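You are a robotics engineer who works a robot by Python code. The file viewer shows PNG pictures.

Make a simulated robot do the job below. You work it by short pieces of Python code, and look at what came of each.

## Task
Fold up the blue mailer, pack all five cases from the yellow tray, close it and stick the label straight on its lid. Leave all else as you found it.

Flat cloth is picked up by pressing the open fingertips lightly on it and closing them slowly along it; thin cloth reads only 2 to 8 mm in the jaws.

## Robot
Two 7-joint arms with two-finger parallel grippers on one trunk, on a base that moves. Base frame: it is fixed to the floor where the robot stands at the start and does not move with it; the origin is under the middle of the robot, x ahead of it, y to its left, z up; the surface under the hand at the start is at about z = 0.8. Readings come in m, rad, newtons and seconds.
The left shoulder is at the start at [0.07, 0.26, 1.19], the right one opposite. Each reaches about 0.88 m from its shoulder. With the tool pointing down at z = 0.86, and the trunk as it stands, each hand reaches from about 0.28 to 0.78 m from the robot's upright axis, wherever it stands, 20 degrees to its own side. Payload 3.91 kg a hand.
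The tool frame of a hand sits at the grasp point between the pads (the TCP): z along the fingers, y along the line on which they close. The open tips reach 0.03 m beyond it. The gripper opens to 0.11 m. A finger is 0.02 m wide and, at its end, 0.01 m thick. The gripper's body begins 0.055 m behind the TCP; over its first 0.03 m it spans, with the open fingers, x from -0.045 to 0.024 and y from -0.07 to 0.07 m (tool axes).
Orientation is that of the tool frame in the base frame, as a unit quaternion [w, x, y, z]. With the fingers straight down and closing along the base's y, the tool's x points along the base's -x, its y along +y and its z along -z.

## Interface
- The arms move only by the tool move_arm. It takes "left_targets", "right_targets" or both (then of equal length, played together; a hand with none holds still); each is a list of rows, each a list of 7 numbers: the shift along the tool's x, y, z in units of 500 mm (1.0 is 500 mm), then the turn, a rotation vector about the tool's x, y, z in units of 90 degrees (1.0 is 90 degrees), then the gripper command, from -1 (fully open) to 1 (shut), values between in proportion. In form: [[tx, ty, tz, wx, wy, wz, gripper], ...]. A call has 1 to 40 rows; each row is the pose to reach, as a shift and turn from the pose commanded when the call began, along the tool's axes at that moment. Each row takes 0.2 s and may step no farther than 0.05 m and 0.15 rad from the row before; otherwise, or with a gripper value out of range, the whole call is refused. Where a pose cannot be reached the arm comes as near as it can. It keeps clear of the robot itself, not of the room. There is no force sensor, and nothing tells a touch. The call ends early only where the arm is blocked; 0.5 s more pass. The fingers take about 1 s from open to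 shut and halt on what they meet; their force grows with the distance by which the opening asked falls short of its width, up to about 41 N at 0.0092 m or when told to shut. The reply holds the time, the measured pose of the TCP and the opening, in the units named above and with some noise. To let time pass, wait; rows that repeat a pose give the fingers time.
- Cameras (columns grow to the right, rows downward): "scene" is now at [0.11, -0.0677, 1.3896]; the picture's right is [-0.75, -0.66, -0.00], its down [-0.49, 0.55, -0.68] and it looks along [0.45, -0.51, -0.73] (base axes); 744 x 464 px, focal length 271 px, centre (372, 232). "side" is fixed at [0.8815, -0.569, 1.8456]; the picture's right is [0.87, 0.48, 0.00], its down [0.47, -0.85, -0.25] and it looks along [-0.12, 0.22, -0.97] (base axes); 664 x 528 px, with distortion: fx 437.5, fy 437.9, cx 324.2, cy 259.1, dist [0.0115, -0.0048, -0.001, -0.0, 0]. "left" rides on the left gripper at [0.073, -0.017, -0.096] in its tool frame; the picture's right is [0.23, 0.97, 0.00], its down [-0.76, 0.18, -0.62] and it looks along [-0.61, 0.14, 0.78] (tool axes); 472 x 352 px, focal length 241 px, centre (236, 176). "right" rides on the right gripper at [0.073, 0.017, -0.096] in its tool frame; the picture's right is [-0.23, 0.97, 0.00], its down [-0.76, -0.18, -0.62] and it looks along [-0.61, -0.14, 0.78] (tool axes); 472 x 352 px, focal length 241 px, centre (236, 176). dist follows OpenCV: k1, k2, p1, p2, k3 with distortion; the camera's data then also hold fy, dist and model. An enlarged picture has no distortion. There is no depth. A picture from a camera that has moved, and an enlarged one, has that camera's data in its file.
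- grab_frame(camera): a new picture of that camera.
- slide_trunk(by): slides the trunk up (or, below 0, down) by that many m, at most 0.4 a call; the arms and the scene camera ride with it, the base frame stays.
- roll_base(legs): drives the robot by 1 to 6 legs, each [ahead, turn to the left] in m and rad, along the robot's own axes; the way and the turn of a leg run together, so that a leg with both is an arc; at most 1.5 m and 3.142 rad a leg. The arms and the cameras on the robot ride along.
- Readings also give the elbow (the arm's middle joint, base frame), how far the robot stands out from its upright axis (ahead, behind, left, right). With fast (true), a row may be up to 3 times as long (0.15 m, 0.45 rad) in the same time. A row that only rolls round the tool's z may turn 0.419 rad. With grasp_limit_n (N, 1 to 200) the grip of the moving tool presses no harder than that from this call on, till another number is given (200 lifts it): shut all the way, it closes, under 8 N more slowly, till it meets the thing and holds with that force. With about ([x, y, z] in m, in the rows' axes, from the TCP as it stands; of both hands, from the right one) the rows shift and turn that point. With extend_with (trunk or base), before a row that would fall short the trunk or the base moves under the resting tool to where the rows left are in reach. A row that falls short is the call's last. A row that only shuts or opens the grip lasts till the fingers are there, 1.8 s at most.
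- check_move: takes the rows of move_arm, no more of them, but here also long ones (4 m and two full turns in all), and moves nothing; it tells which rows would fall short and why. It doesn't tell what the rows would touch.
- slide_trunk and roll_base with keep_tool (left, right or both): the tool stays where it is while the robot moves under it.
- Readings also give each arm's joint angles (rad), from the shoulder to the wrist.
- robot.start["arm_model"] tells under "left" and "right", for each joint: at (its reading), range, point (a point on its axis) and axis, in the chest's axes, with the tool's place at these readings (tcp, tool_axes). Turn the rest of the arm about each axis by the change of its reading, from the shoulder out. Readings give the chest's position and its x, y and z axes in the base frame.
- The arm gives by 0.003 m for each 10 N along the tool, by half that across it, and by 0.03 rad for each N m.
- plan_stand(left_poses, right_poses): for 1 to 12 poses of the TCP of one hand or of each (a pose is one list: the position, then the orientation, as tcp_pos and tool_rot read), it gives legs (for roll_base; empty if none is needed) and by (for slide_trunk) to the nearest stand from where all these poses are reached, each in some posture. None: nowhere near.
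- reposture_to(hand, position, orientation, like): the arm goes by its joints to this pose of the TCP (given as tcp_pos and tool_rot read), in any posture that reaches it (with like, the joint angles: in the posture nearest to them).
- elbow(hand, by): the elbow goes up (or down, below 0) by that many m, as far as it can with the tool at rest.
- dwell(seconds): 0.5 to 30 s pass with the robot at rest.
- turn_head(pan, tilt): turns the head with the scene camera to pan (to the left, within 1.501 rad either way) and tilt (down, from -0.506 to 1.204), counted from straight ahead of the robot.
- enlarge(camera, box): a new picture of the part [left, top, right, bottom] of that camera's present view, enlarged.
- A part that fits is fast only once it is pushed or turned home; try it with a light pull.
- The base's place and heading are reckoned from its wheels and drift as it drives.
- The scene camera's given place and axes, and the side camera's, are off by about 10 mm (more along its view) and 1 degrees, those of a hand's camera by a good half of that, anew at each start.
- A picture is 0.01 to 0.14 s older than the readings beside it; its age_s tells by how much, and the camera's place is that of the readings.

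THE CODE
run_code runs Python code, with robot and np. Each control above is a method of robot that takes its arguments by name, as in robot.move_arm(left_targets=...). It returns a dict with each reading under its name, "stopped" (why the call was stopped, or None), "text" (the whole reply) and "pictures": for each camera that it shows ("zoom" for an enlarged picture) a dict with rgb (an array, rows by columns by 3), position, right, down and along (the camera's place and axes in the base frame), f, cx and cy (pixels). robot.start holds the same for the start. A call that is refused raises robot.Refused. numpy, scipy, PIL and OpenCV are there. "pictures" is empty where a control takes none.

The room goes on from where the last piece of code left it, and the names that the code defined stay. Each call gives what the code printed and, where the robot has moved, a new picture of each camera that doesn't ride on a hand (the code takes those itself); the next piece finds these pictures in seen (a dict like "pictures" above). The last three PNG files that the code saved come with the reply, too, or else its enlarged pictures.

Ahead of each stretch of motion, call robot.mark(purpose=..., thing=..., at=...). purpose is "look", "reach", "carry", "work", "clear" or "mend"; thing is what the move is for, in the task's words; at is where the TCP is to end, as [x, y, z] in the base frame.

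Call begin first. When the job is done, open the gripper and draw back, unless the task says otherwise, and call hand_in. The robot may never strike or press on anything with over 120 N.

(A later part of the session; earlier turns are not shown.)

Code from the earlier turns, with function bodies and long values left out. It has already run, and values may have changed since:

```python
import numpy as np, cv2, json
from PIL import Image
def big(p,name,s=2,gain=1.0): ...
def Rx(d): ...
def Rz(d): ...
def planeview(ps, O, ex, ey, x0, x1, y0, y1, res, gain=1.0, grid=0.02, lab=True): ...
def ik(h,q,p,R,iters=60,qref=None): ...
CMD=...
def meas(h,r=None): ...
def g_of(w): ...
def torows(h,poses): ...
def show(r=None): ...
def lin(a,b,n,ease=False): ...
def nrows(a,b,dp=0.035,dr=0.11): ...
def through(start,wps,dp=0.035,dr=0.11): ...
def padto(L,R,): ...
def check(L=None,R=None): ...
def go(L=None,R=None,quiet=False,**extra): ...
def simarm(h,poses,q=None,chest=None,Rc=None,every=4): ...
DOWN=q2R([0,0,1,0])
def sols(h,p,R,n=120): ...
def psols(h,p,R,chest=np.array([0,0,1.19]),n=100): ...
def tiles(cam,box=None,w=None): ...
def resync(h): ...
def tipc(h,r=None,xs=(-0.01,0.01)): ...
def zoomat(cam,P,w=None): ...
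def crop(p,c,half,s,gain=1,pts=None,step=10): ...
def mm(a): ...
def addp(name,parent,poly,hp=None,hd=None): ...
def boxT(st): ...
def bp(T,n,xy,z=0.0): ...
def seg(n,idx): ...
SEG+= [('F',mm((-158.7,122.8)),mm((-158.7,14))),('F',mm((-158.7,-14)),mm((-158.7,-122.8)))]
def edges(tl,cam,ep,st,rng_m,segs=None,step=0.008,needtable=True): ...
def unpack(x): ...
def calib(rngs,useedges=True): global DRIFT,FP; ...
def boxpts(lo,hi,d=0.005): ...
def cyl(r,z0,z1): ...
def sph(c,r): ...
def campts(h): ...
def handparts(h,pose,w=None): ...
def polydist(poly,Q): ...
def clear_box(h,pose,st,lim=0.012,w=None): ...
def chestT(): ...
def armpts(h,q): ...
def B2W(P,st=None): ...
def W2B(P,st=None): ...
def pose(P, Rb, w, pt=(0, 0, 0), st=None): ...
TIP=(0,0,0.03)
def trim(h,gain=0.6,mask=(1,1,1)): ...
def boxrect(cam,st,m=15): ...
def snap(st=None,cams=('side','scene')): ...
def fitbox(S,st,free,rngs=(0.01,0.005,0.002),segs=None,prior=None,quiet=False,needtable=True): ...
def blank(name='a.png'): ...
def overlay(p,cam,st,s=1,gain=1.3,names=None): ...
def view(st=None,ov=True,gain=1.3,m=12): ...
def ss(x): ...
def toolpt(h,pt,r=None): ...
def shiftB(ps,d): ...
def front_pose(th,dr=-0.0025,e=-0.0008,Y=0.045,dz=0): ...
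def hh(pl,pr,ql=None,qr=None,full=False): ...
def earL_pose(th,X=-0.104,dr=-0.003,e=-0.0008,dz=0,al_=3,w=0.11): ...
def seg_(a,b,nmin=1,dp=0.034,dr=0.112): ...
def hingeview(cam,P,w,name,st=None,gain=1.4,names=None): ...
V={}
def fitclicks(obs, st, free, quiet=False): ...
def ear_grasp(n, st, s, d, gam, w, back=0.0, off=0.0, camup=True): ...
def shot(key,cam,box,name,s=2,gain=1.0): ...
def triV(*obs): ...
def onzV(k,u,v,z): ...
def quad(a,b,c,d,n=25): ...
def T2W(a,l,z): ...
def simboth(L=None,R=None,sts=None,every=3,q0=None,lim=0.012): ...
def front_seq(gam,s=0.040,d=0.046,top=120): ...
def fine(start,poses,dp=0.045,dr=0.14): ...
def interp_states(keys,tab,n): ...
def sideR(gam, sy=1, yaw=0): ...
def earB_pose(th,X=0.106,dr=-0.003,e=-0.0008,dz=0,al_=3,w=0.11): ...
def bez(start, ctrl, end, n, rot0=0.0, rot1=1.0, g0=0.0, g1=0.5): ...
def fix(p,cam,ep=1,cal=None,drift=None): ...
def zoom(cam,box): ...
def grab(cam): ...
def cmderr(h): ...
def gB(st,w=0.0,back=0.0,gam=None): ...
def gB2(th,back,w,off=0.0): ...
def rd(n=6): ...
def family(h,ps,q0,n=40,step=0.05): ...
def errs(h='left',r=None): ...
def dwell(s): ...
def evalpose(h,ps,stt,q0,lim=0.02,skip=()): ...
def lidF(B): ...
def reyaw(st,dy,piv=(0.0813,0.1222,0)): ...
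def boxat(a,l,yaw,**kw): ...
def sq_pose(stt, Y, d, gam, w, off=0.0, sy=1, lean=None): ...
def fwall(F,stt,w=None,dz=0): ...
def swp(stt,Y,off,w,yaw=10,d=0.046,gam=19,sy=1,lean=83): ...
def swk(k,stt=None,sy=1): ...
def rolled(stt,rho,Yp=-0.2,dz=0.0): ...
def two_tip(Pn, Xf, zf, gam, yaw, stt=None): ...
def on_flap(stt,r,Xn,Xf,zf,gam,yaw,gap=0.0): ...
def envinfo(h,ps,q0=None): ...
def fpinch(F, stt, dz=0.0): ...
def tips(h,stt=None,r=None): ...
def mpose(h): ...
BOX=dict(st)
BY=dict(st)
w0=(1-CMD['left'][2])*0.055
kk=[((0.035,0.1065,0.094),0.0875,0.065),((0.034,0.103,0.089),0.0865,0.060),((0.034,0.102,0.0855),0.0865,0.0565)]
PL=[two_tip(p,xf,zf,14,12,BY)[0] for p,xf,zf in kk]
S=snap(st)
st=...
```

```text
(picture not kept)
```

```python
BOX=dict(st)
RF=Rz(180)@DOWN
XR=-0.044
def strad(Yin,Yout,z,X=XR,stt=None,Rb=RF,sy=1):
    return pose((X,sy*(Yin+Yout)/2,z),Rb,Yout-Yin,TIP,stt or BOX)
p0=mpose('right'); p0[2]=1.0
o1=[p0[0]+np.array([0,0,0.001]),CMD['right'][1],g_of(0.024)]
up=[o1[0]+np.array([0,0,0.056]),o1[1],g_of(0.03)]
over=strad(0.084,0.134,0.096)
PR=[o1]+lin(o1,up,2)+bez(up,[up[0]+[0,0,0.03],over[0]+[0,0,0.03]],over,13,0,0.95,0,0.6)
n1=len(PR)
dn=[strad(0.084,0.134,0.082),strad(0.0845,0.1325,0.068),strad(0.085,0.129,0.053),strad(0.086,0.128,0.038),strad(0.087,0.1275,0.024)]
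for p in dn[1:]: pass
PR+=dn
sts=[BOX]*n1+[dict(BOX,iL=6+a) for a in(0,22,40,53,61)]
print(len(PR),len(fine(CMD['right'],PR,0.05,0.149)))
simboth(None,PR,sts,every=2,lim=0.015)
print([hh(CMD['left'],p) for p in PR[-8:]])
check(None,PR)
```

```text
21 21
0  hh 0.127  r q[ 1.8  0.3 -2.2  2.2 -1.  -0.1  1.5] {'f+:F': 9.7, 'f-:F': 10.9}
2  hh 0.148  r q[ 2.   0.3 -2.1  2.2 -1.   0.   1.6] {}
4  hh 0.138  r q[ 2.   0.3 -2.1  2.2 -1.   0.1  1.4] {}
6  hh 0.113  r q[ 2.   0.2 -2.1  2.2 -1.   0.1  1.2] {}
8  hh 0.087  r q[ 2.   0.1 -2.1  2.1 -1.   0.1  0.9] {}
10  hh 0.065  r q[ 2.   0.  -2.   2.1 -1.   0.2  0.7] {}
12  hh 0.061  r q[ 2.  -0.  -2.   2.  -1.   0.2  0.4] {}
14  hh 0.059  r q[ 2.  -0.1 -2.1  1.9 -0.9  0.2  0.2] {}
16  hh 0.058  r q[ 1.9 -0.1 -2.1  1.9 -0.9  0.2  0.2] {'f+:iL': 0.5, 'f-:oL': 7.4, 'f-:sL': 8.5}
18  hh 0.055  r q[ 1.9 -0.1 -2.1  1.9 -0.9  0.1  0.2] {'f+:iL': -0.3, 'f-:eFL': 9.2, 'f-:oL': 2.1, 'f-:sL': 3.5, 'f-:iL': 9.2}
20  hh 0.036  r q[ 1.8 -0.1 -2.2  1.9 -0.9  0.1  0.1] {'f+:iL': -0.3, 'f-:eFL': 7.6, 'f-:oL': 0.6, 'f-:sL': 1.9, 'f-:iL': 7.4}
[(np.float64(0.059), 'f+', 'f-'), (np.float64(0.059), 'f+', 'f-'), (np.float64(0.058), 'f+', 'f-'), (np.float64(0.058), 'f+', 'f-'), (np.float64(0.058), 'f+', 'f-'), (np.float64(0.055), 'body', 'body'), (np.float64(0.049), 'f+', 'cam'), (np.float64(0.036), 'f+', 'cam')]
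every row is in reach
at 117 s; pictures: scene, side
```

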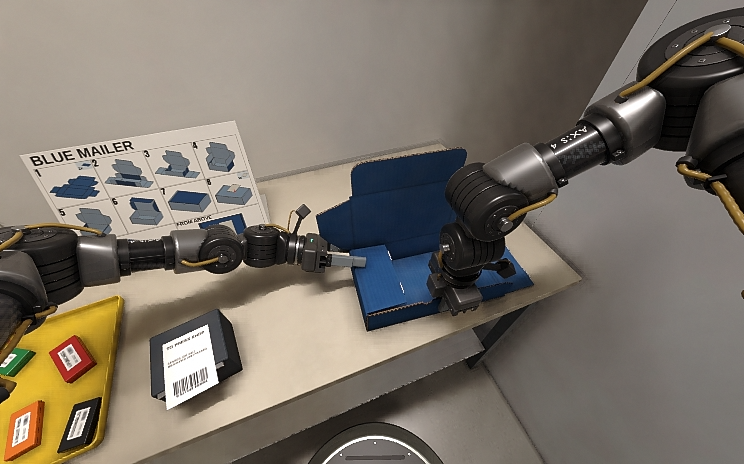

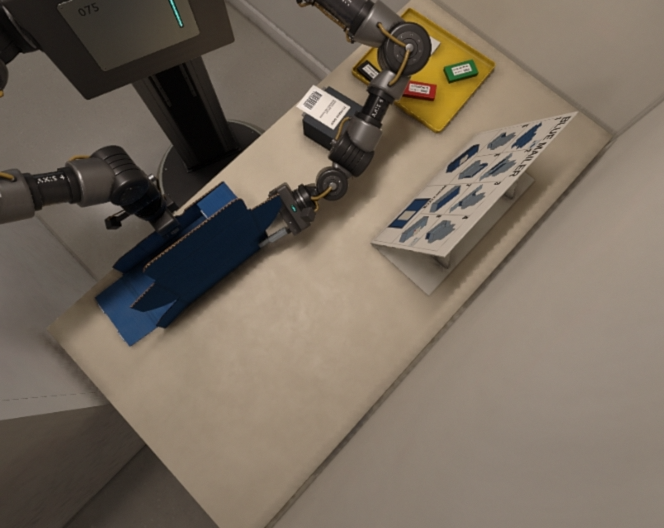

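```python
PRa=[[o1[0],o1[1],1.0]]+PR[:n1]
robot.mark(purpose='reach',thing='left inner wall of the blue mailer',at=[float(x) for x in over[0]])
r=go(None,PRa); print(errs('left'),errs('right'))
S=snap(BOX)
st=fitbox(S,BOX,['x','y','yaw','F','oR','B','lid','sL','iL','eFR'],rngs=(0.008,0.004,0.002),segs=[s for s in SEG if s[0] in('iR','oR','F','eFR','iL','tuck','wL','wR')],needtable=False)
print(tips('left',st),tips('right',st))
hingeview('scene',B2W((-0.02,0.08,0.06)),150,'a.png',st)
hingeview('side',B2W((-0.02,0.05,0.06)),150,'b.png',st)
g=grab('right'); Image.fromarray(overlay(g,'right',st,3,1.4,['oL','sL','iL','F'])).save('c.png')
```

```text
t 121.4 stopped None chest [0.1468, -0.1021, 1.189] out [0.584, 0.284, 0.551, 0.323]
left p [ 0.5962 -0.353   0.8824] err mm [-0.4 -2.1  3.9] rot [-0.1  0.7  0.5] w 0.0606 q [ 1.18  0.68 -1.81  1.68  0.    0.43 -1.56] elbow(a,l,z) [0.673 0.254] 1.0621
right p [ 0.4859 -0.3302  0.9252] err mm [-0.3 -1.5 -1.1] rot [-0.1  0.1  0.1] w 0.0506 q [ 1.96 -0.11 -2.06  1.92 -0.94  0.2   0.18] elbow(a,l,z) [ 0.494 -0.39 ] 1.3185
[121.4    0.39  -2.06   3.86  -0.36   0.62   0.53] [121.4    0.25  -1.55  -1.08  -0.13   0.09   0.1 ]
n {'F': 31, 'tuck': 25, 'wL': 32, 'eFR': 18, 'iR': 52, 'iL': 4, 'wR': 19} med mm 0.21 {'x': 0.4877, 'y': -0.4471, 'yaw': -20.7791, 'F': 84.4067, 'oR': 0.8877, 'B': 90.046, 'lid': 0.9249, 'sL': 74.8015, 'iL': 15.6439, 'eFR': -0.6435}
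(array([0.0358, 0.0997, 0.09  ]), array([0.0885, 0.0961, 0.0602])) (array([-0.0432,  0.0833,  0.095 ]), array([-0.0431,  0.1339,  0.0949]))
at 121 s; pictures: scene, side, a.png, b.png, c.png
```

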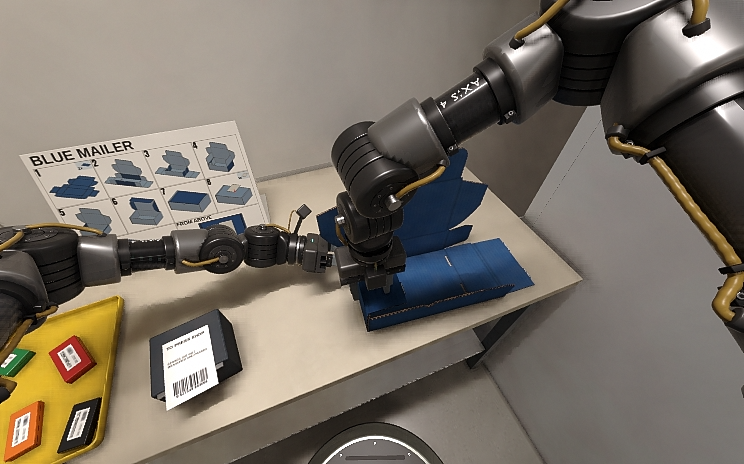

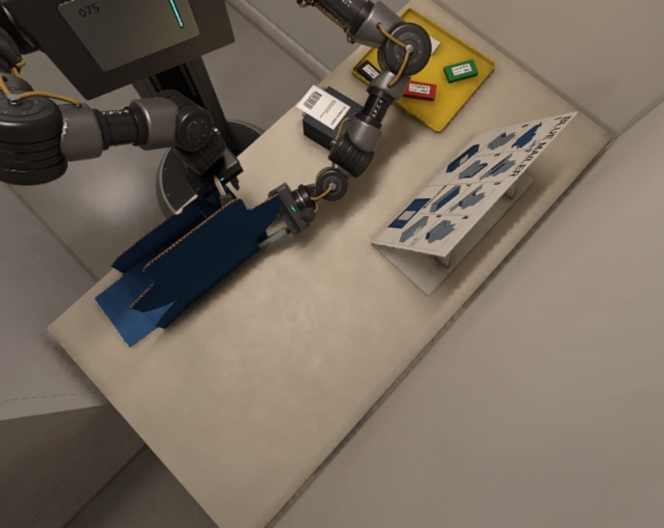

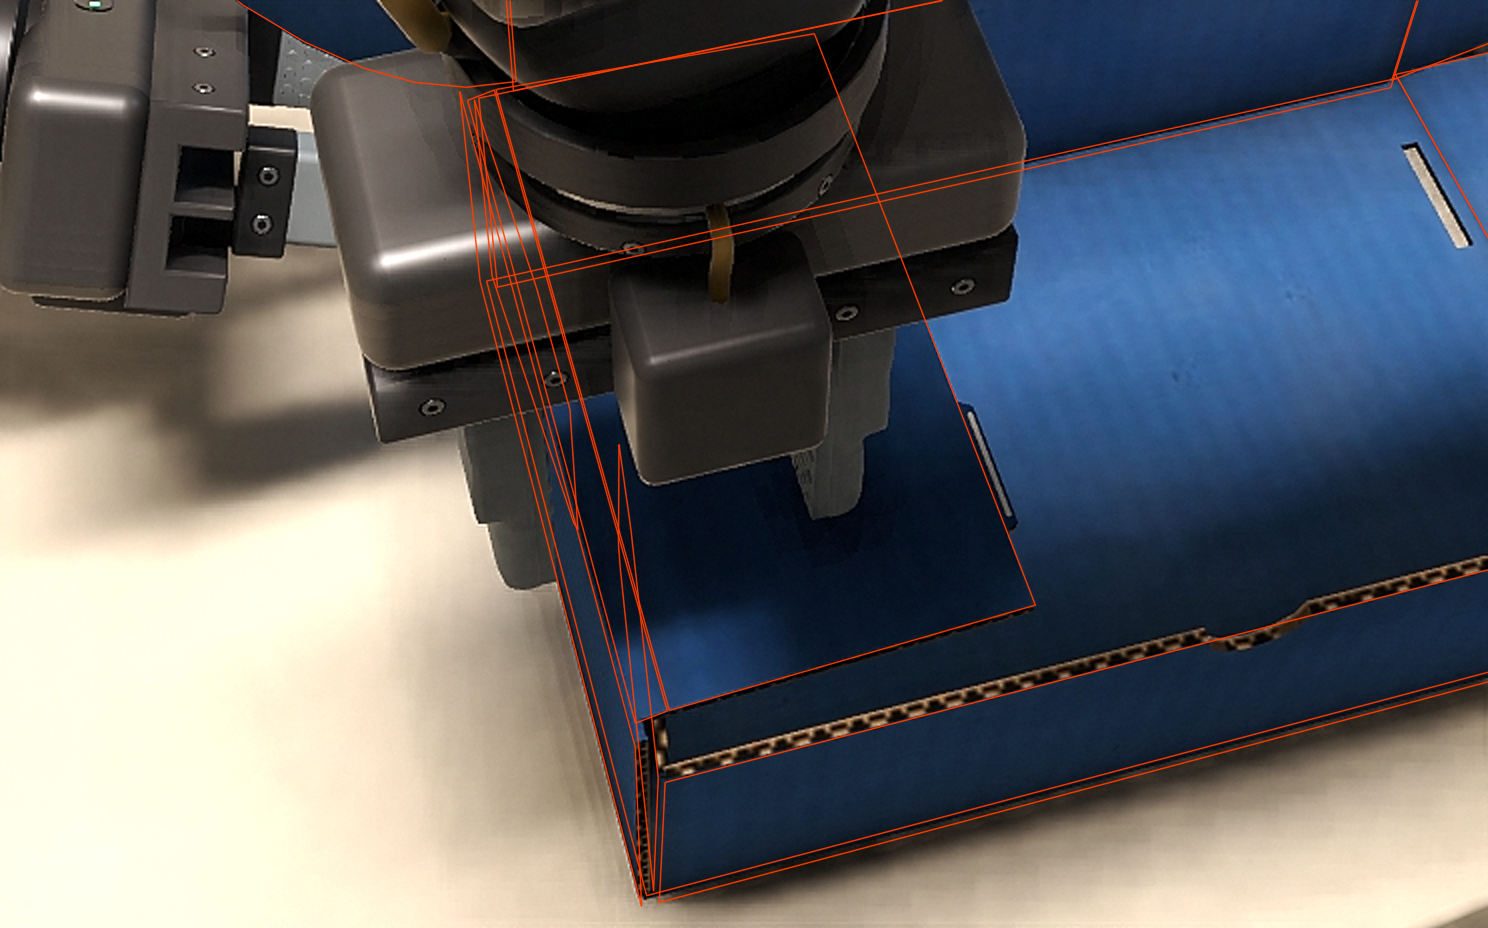

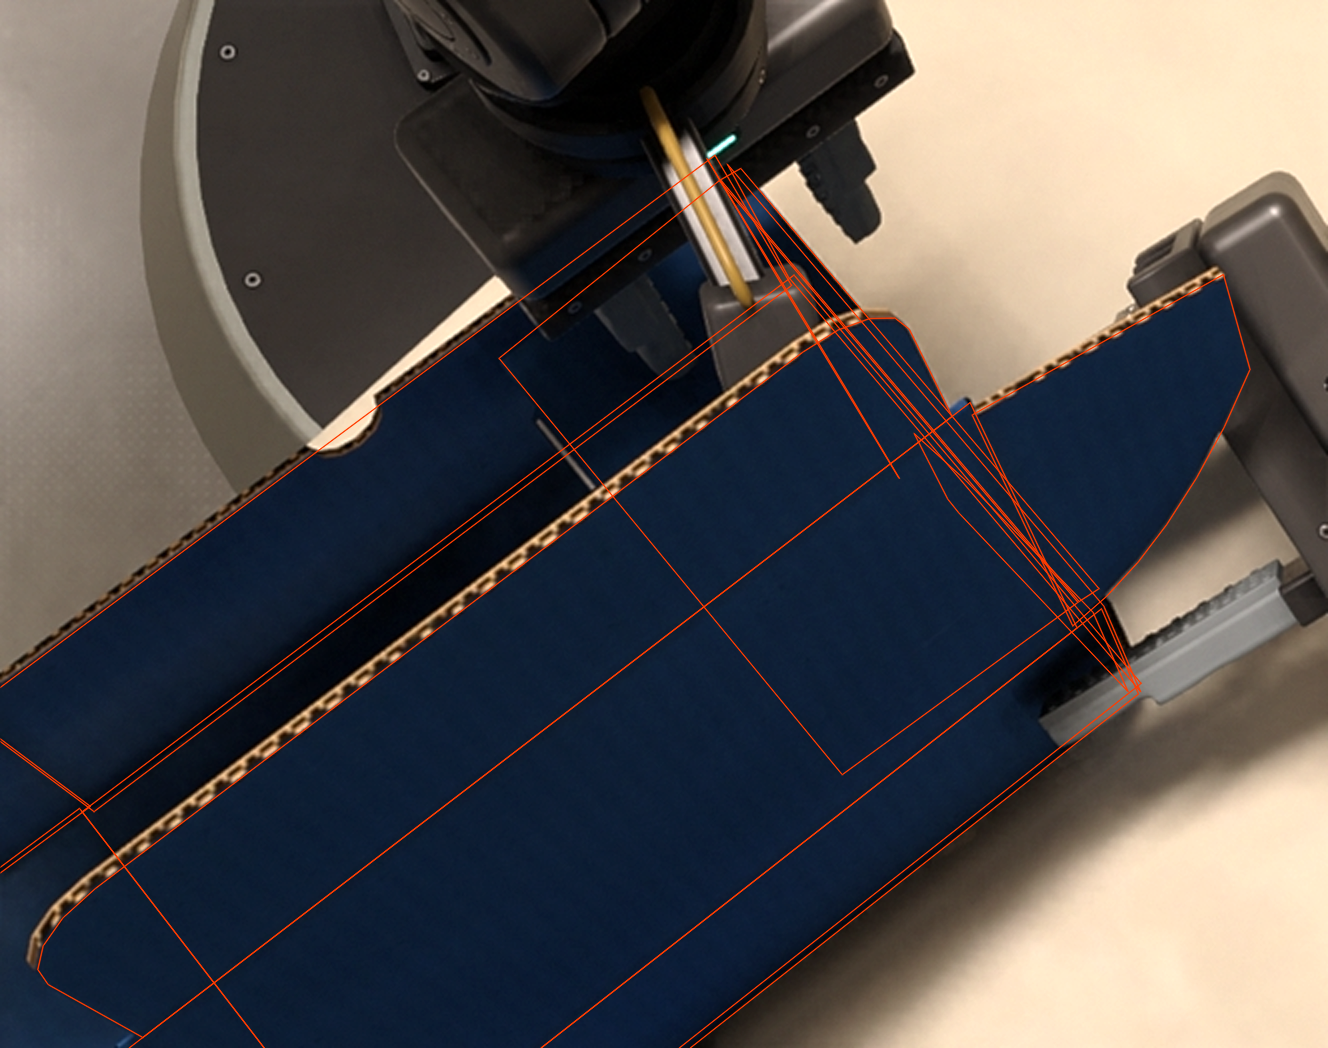

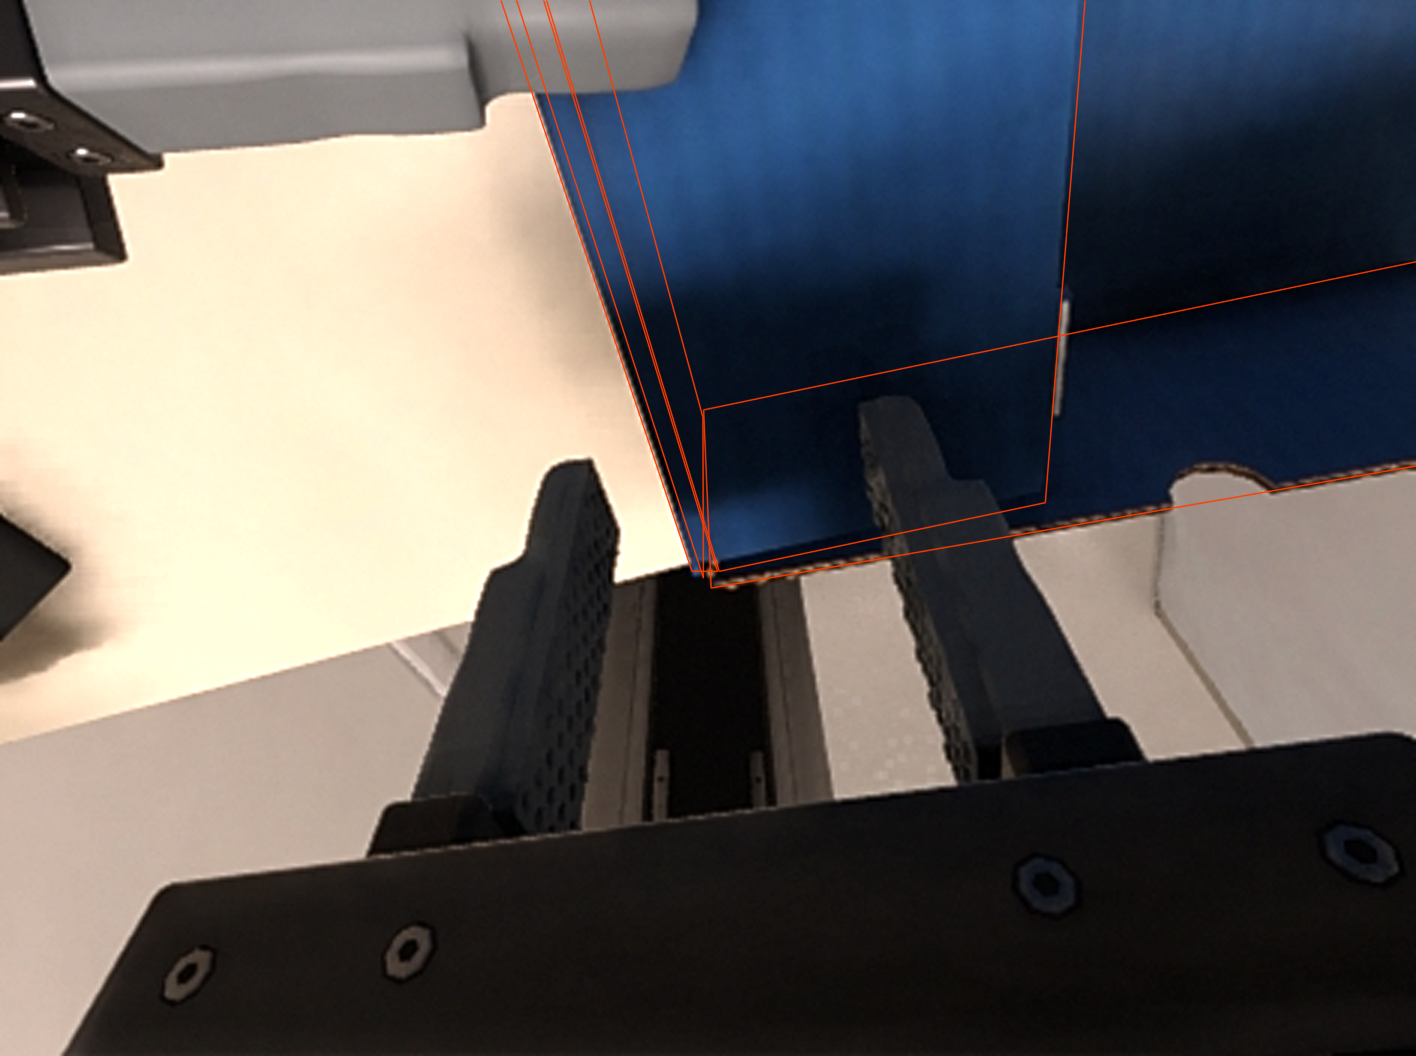

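```python
dn=[strad(0.084,0.134,0.082),strad(0.083,0.133,0.068),strad(0.0855,0.1295,0.053),strad(0.0845,0.1285,0.038),strad(0.0878,0.1280,0.026)]
sq=[strad(0.1277-w,0.1277,z) for w,z in((0.033,0.022),(0.026,0.02),(0.02,0.019),(0.014,0.019),(0.0096,0.019))]
sq.append([sq[-1][0],sq[-1][1],1.0])
PR=dn+sq
l0=CMD['left']; l1=[l0[0]+[0,0,-0.0015],l0[1],l0[2]]
PL=[l0,l0]+lin(l0,l1,2)
robot.mark(purpose='work',thing='left inner wall of the blue mailer (lock its tabs in the slots)',at=[float(x) for x in PR[-1][0]])
r=go(PL,PR); print(errs('left'),errs('right')); print(r['text'][-600:])
BOX=dict(st,sL=90,iL=90)
print(tips('left'),tips('right'))
hingeview('scene',B2W((-0.05,0.10,0.04)),110,'a.png',BOX,names=['base'])
hingeview('side',B2W((-0.04,0.10,0.04)),100,'b.png',BOX,names=['base'],gain=2.2)
g=grab('right'); Image.fromarray(overlay(g,'right',BOX,3,2.0,['base'])).save('c.png')
```

```text
t 124.2 stopped None chest [0.146, -0.1024, 1.1905] out [0.582, 0.284, 0.549, 0.327]
left p [ 0.5952 -0.354   0.8776] err mm [-1.4 -3.1  0.6] rot [0.1 0.1 0.5] w 0.0601 q [ 1.18  0.68 -1.82  1.67  0.    0.42 -1.57] elbow(a,l,z) [0.669 0.256] 1.064
right p [ 0.4894 -0.3193  0.8538] err mm [-1.8 -3.6  4.5] rot [-1.4  0.7 -0.1] w 0.0168 q [ 1.8  -0.19 -2.14  1.82 -0.95  0.09  0.15] elbow(a,l,z) [ 0.517 -0.367] 1.2585
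[124.2   -0.19  -3.35   0.56   0.01   0.13   0.55] [124.2   -0.38  -4.02   4.52  -1.55   0.18  -0.13]
_tool_rot: [0.013, 0.983, -0.183, -0.004]
right_gripper_width: 0.0168
right_joint angles: [1.801, -0.192, -2.145, 1.815, -0.948, 0.087, 0.148]
right_elbow: [0.4085, -0.4845, 1.2585]
left joints allow a turn about the tool's z of: [1.745, -4.887]
right joints allow a turn about the tool's z of: [2.967, -2.967]
trunk travel left (down, up): [-0.699, 0.241]
robot x, y, heading: [0.1465, -0.1014, -0.61]
stands out: [0.582, 0.284, 0.549, 0.327]
chest position: [0.146, -0.1024, 1.1905]
chest axes: [[0.819, -0.5738, 0.0012], [0.5738, 0.819, 0.0004], [-0.0012, 0.0004, 1.0]]
head pan, tilt: [0.0, 0.85]
(array([0.0354, 0.0983, 0.0846]), array([0.0879, 0.0949, 0.0555])) (array([-0.0439,  0.1108,  0.0238]), array([-0.0438,  0.1276,  0.0233]))
at 125 s; pictures: scene, side, a.png, b.png, c.png
```

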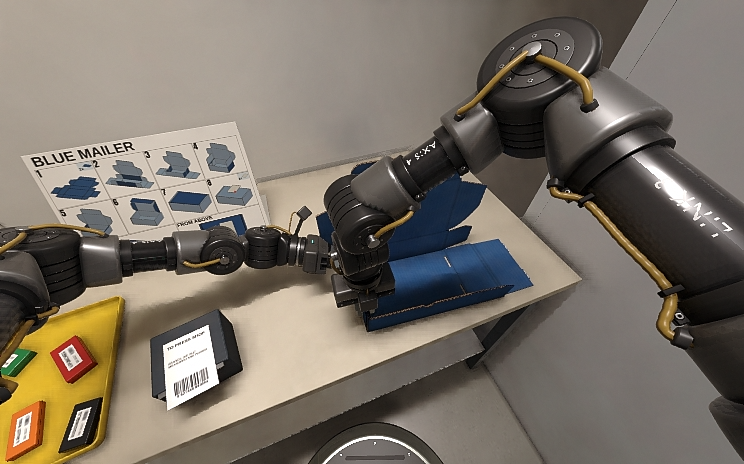

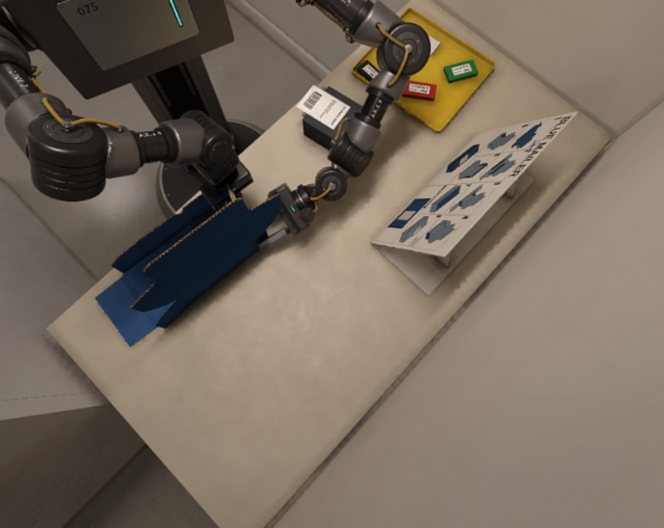

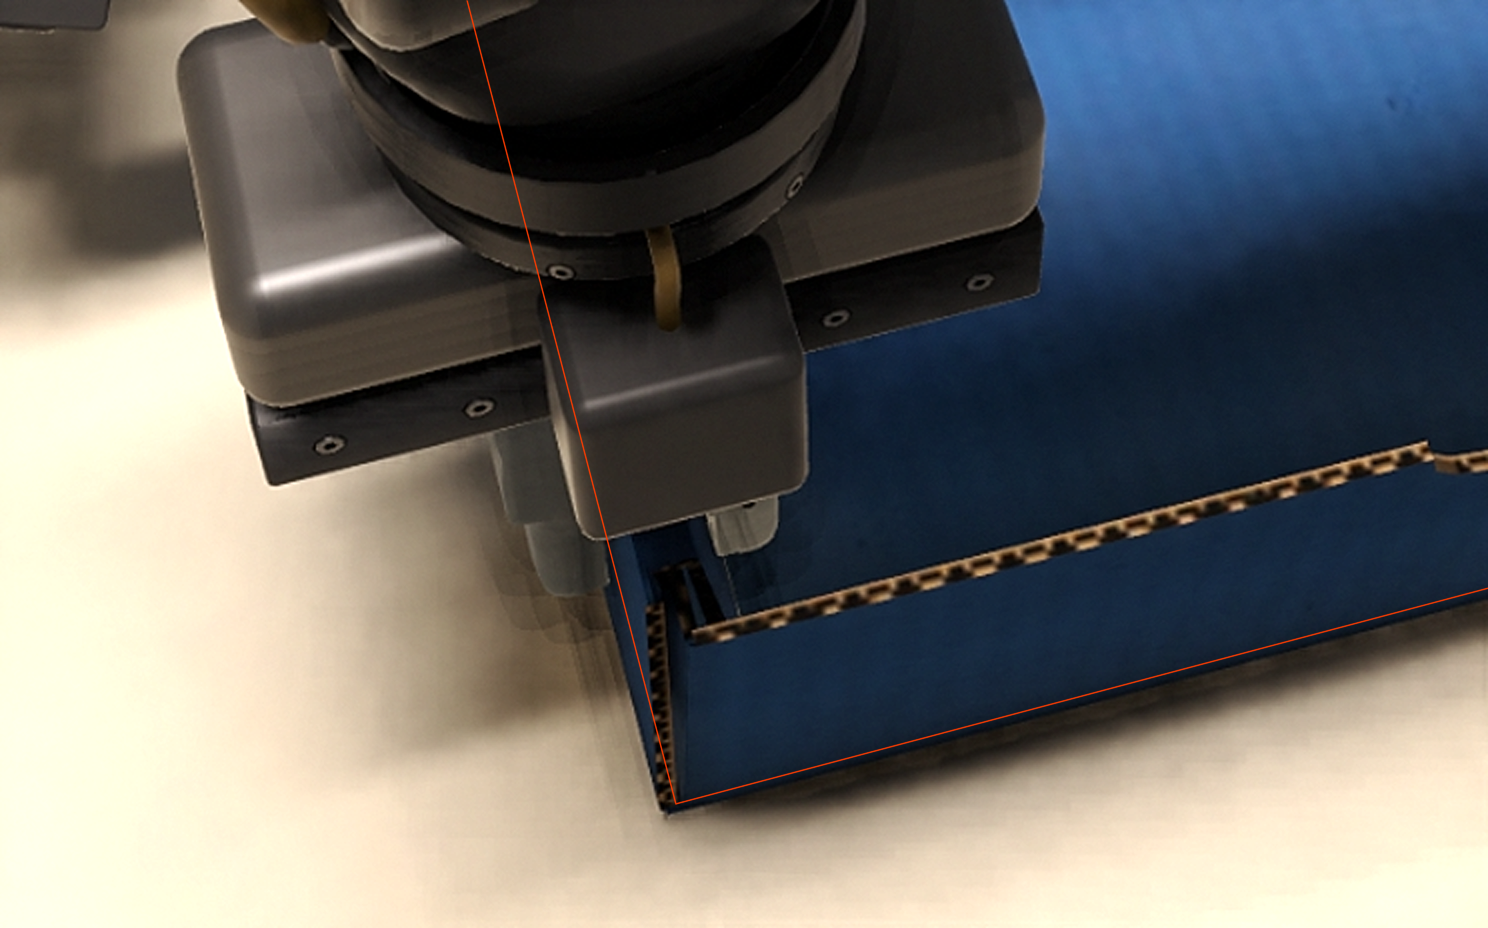

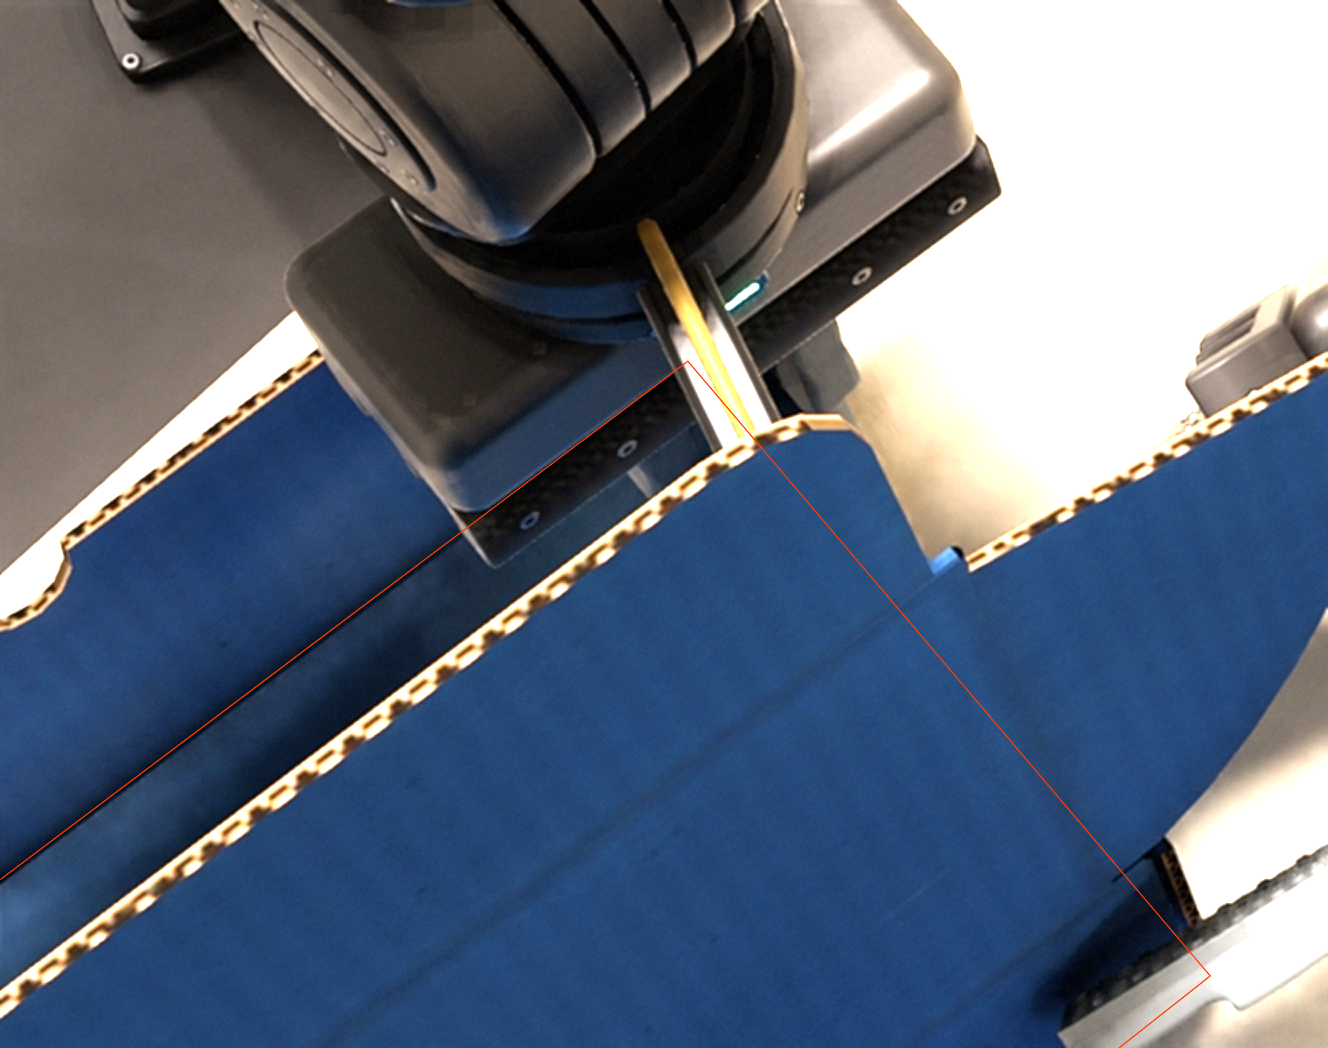

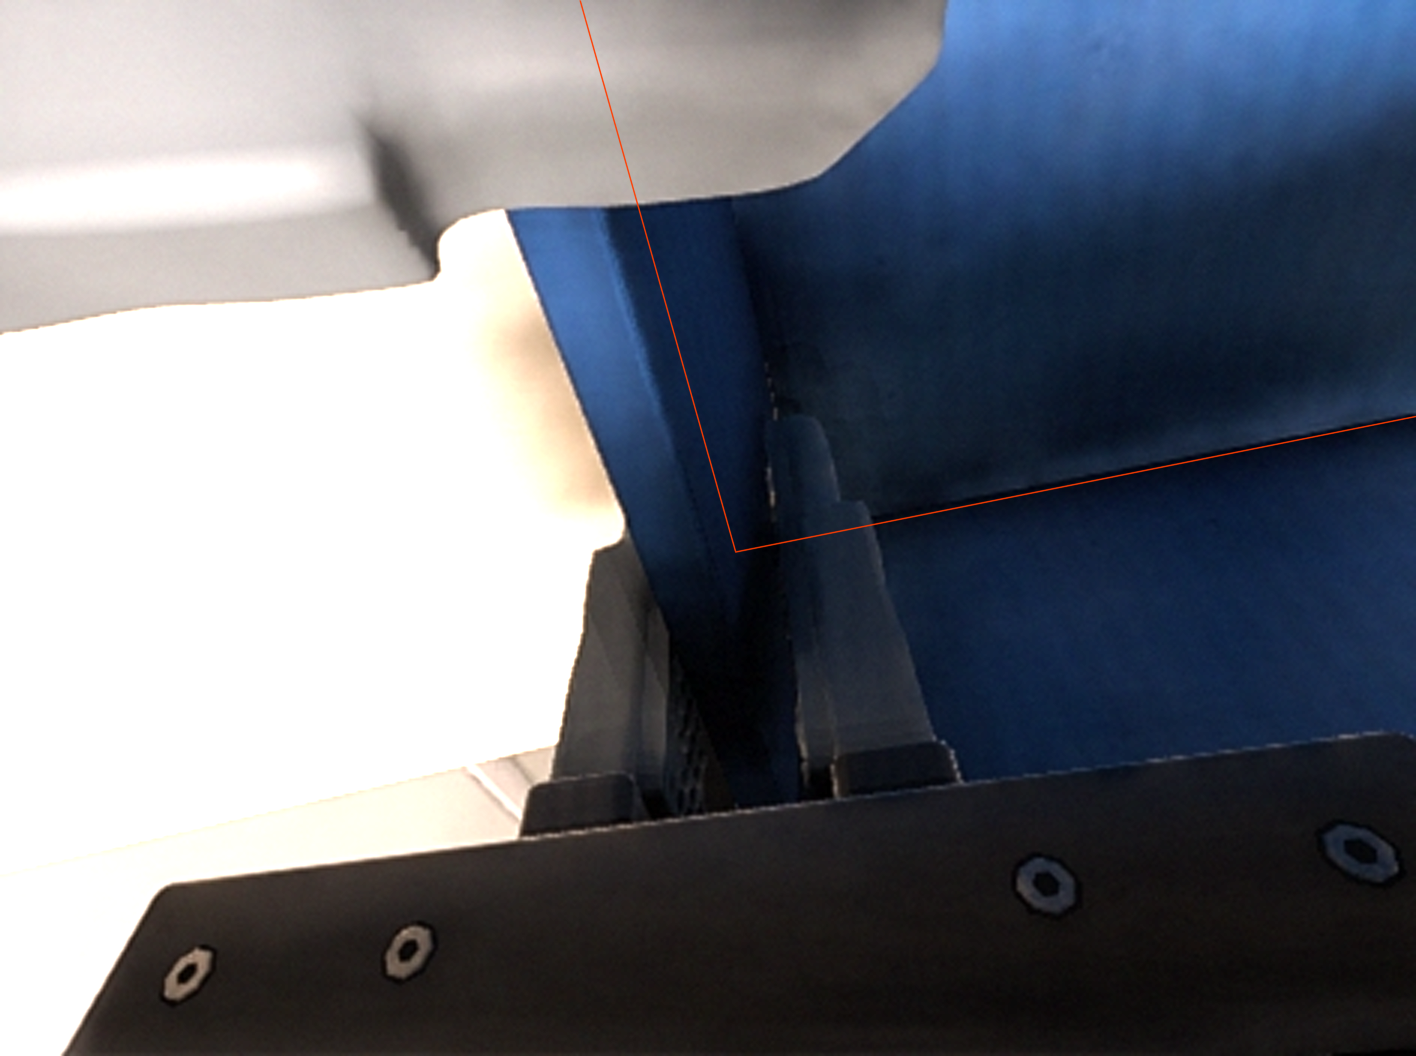

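```python
def rock(t,w,z,Yo=0.1272):
    p=pose((XR,Yo,z),Rx(-t)@RF,w,(0,-w/2,0.03),BOX); p[2]=1.0; return p
PR=[rock(2.5,0.015,0.0228),rock(5,0.014,0.0238)]
l2=[l1[0]+[0,0,0.003],l1[1],l1[2]]
PL=lin(l1,l2,2)
robot.mark(purpose='work',thing='left inner wall of the blue mailer (lock its tabs in the slots)',at=[float(x) for x in PR[-1][0]])
r=go(PL,PR); print(errs('left'),errs('right'))
print(tips('left'),tips('right'))
hingeview('scene',B2W((-0.06,0.11,0.05)),70,'a.png',BOX,names=['base'],gain=2.0)
g=grab('right'); Image.fromarray(overlay(g,'right',BOX,3,2.0,['base'])).save('b.png'); blank('c.png')
```

```text
t 126.0 stopped None chest [0.1481, -0.1036, 1.1914] out [0.583, 0.284, 0.551, 0.328]
left p [ 0.596  -0.3523  0.8808] err mm [-0.6 -1.4  0.8] rot [0.1 0.2 0.5] w 0.0601 q [ 1.18  0.68 -1.82  1.68  0.    0.42 -1.57] elbow(a,l,z) [0.671 0.257] 1.0652
right p [ 0.4898 -0.3178  0.854 ] err mm [-0.3 -1.2 -0.6] rot [ 0.7 -0.2  0.2] w 0.0095 q [ 1.8  -0.22 -2.13  1.8  -1.01  0.1   0.16] elbow(a,l,z) [ 0.515 -0.355] 1.2529
[126.    -0.05  -1.48   0.76   0.05   0.21   0.48] [126.     0.13  -1.24  -0.58   0.68   0.04   0.25]
(array([0.0355, 0.1002, 0.0879]), array([0.0879, 0.0968, 0.0587])) (array([-0.0439,  0.1146,  0.0242]), array([-0.0439,  0.1241,  0.0234]))
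at 126 s; pictures: scene, side, a.png, b.png, c.png
```

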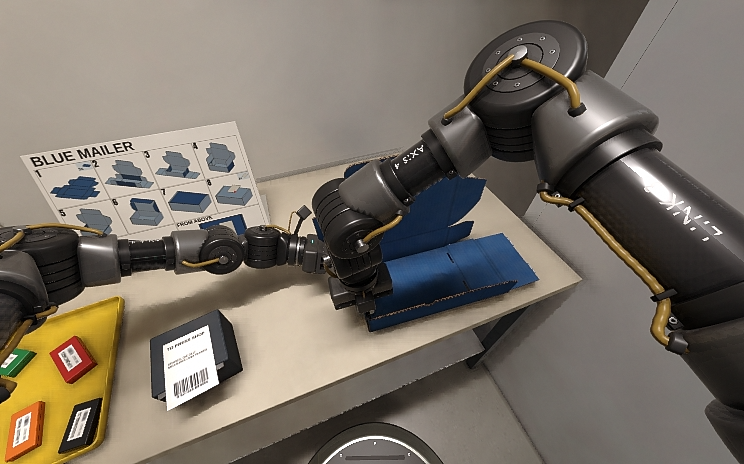

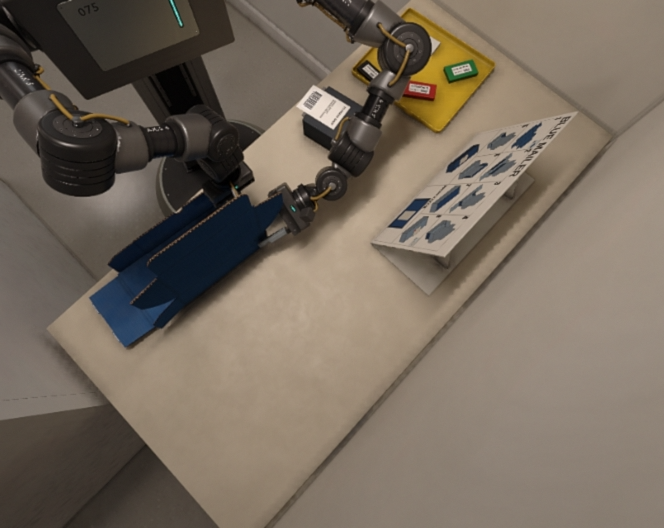

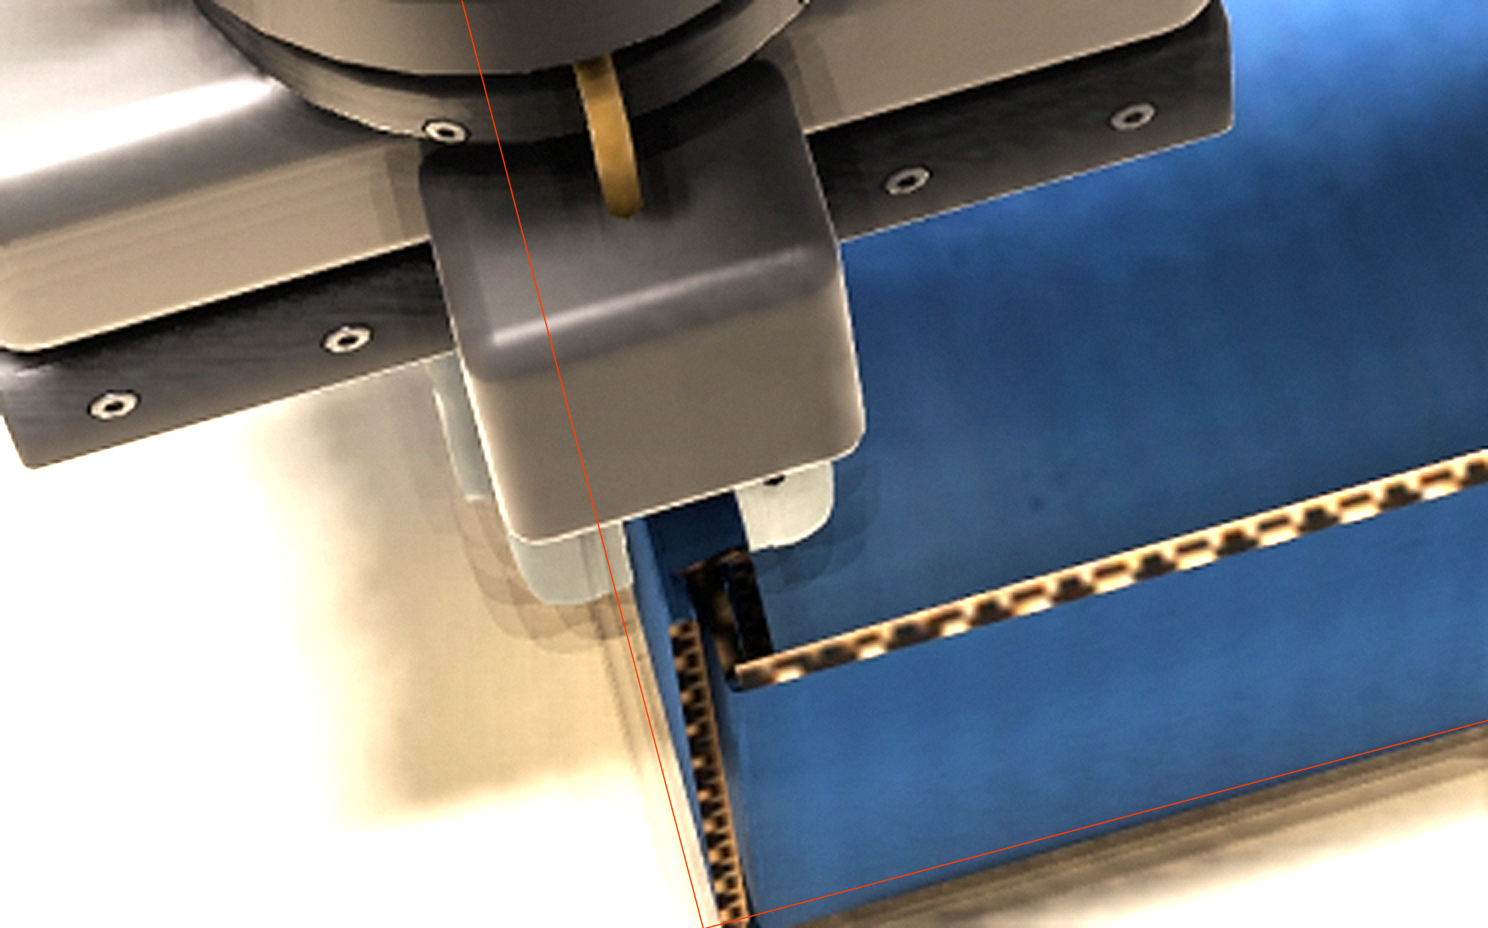

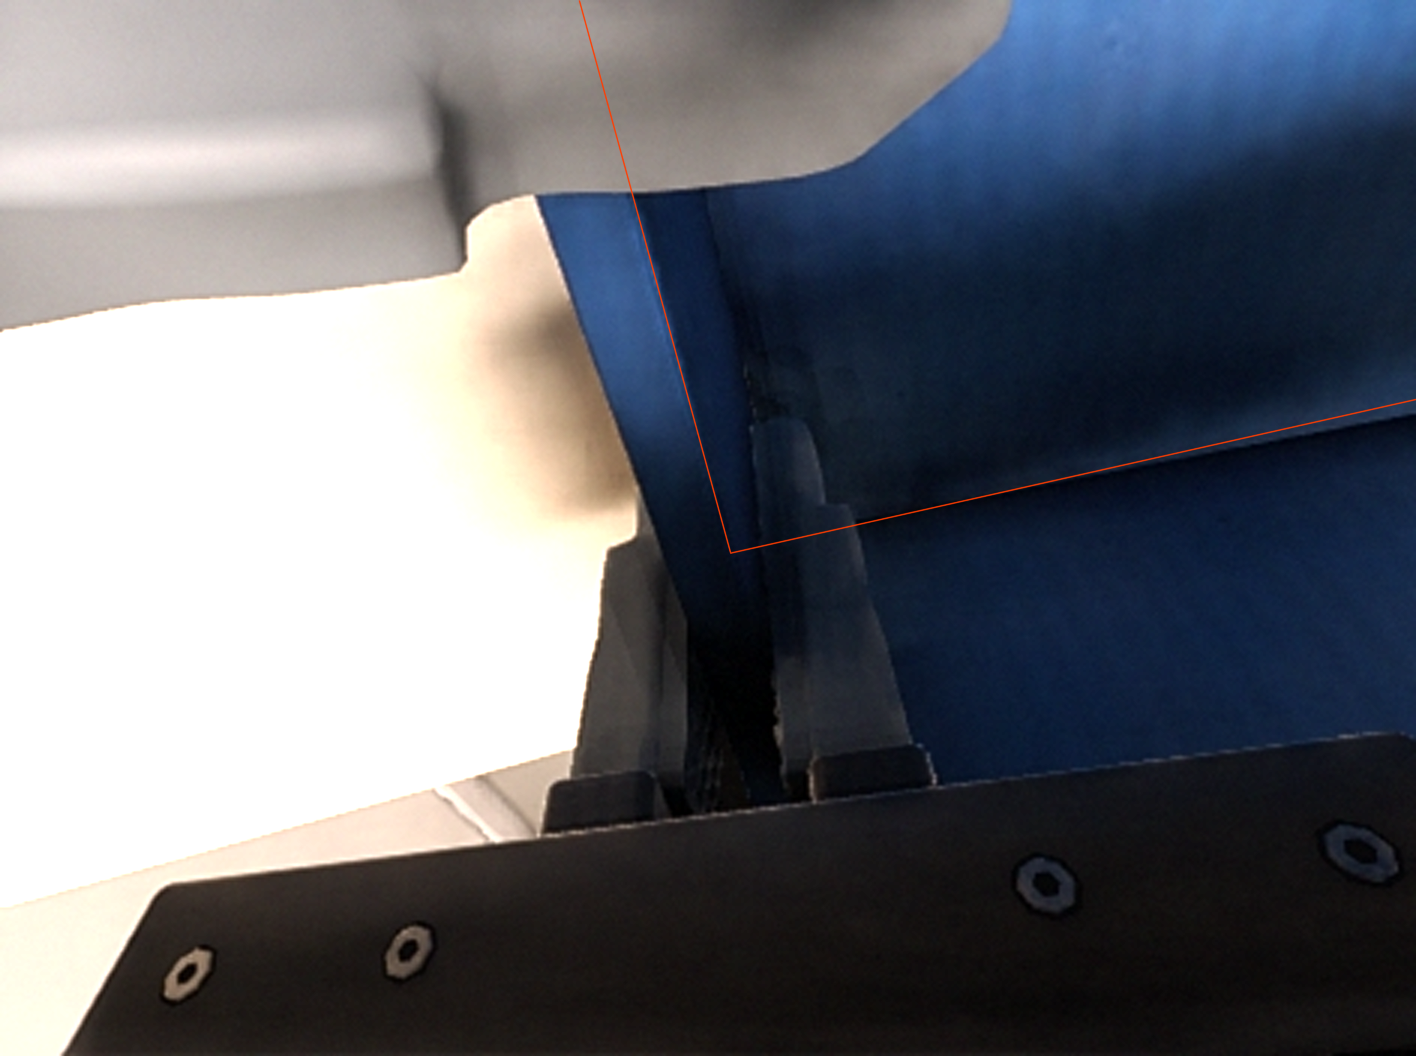

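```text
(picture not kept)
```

```python
print(r['text'][:400])
PR=[rock(2,0.0095,0.0225,0.1255),rock(-0.5,0.0095,0.0205,0.126),rock(-1.0,0.0095,0.0185,0.126)]
l3=[l1[0]+[0,0,-0.003],l1[1],l1[2]]
PL=lin(l2,l3,3)
robot.mark(purpose='work',thing='left inner wall of the blue mailer (press its top down)',at=[float(x) for x in PR[-1][0]])
r=go(PL,PR); print(errs('left'),errs('right')); print(r['text'][:300]); print([k for k in r if k not in('pictures','text')])
print(tips('left'),tips('right'))
hingeview('scene',B2W((-0.06,0.11,0.05)),70,'a.png',BOX,names=['base'],gain=2.0)
z=zoom('right',[180,60,340,200]); big(z,'b.png',2,3.0); blank('c.png')
```

```text
t: 126.0
left_tcp_pos: [0.596, -0.3523, 0.8808]
left_tool_rot: [0.598, 0.545, -0.569, 0.146]
left_gripper_width: 0.0601
left_joint angles: [1.185, 0.679, -1.815, 1.684, 0.002, 0.417, -1.566]
left_elbow: [0.714, 0.0811, 1.0652]
right_tcp_pos: [0.4898, -0.3178, 0.854]
right_tool_rot: [0.037, 0.983, -0.178, -0.007]
right_gripper_width: 0.0095
right_joint angles: [1.796, -0.225, -2.131, 1.796, -1.007,
t 126.9 stopped None chest [0.1463, -0.1009, 1.192] out [0.583, 0.284, 0.548, 0.326]
left p [ 0.5947 -0.3542  0.8793] err mm [-1.9 -3.3  5.3] rot [-0.3  0.5  0.8] w 0.0603 q [ 1.18  0.67 -1.81  1.67  0.01  0.42 -1.57] elbow(a,l,z) [0.669 0.253] 1.0632
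right p [ 0.4894 -0.3215  0.8533] err mm [ 0.  -2.9  4.6] rot [-1.   0.4  0.4] w 0.0092 q [ 1.78 -0.16 -2.12  1.82 -0.96  0.06  0.12] elbow(a,l,z) [ 0.514 -0.378] 1.2533
[126.9   -0.59  -3.72   5.26  -0.4    0.34   0.75] [126.9    1.07  -2.73   4.6   -1.11  -0.02   0.38]
t: 126.9
left_tcp_pos: [0.5947, -0.3542, 0.8793]
left_tool_rot: [0.601, 0.545, -0.566, 0.148]
left_gripper_width: 0.0603
left_joint angles: [1.175, 0.67, -1.812, 1.669, 0.01, 0.424, -1.567]
left_elbow: [0.7111, 0.0775, 1.0632]
right_tcp_pos: [0.4894, -0.3215, 0.8533]
right_tool_rot: [0.001, 0.984, -
['stopped', 't', 'left_tcp_pos', 'left_tool_rot', 'left_gripper_width', 'left_joint angles', 'left_elbow', 'right_tcp_pos', 'right_tool_rot', 'right_gripper_width', 'right_joint angles', 'right_elbow', "left joints allow a turn about the tool's z of", "right joints allow a turn about the tool's z of", 'trunk travel left (down, up)', 'robot x, y, heading', 'stands out', 'chest position', 'chest axes', 'head pan, tilt']
(array([0.035 , 0.0979, 0.0867]), array([0.0876, 0.0945, 0.0573])) (array([-0.0429,  0.1133,  0.023 ]), array([-0.043 ,  0.1225,  0.023 ]))
at 127 s; pictures: scene, side, a.png, b.png, c.png
```

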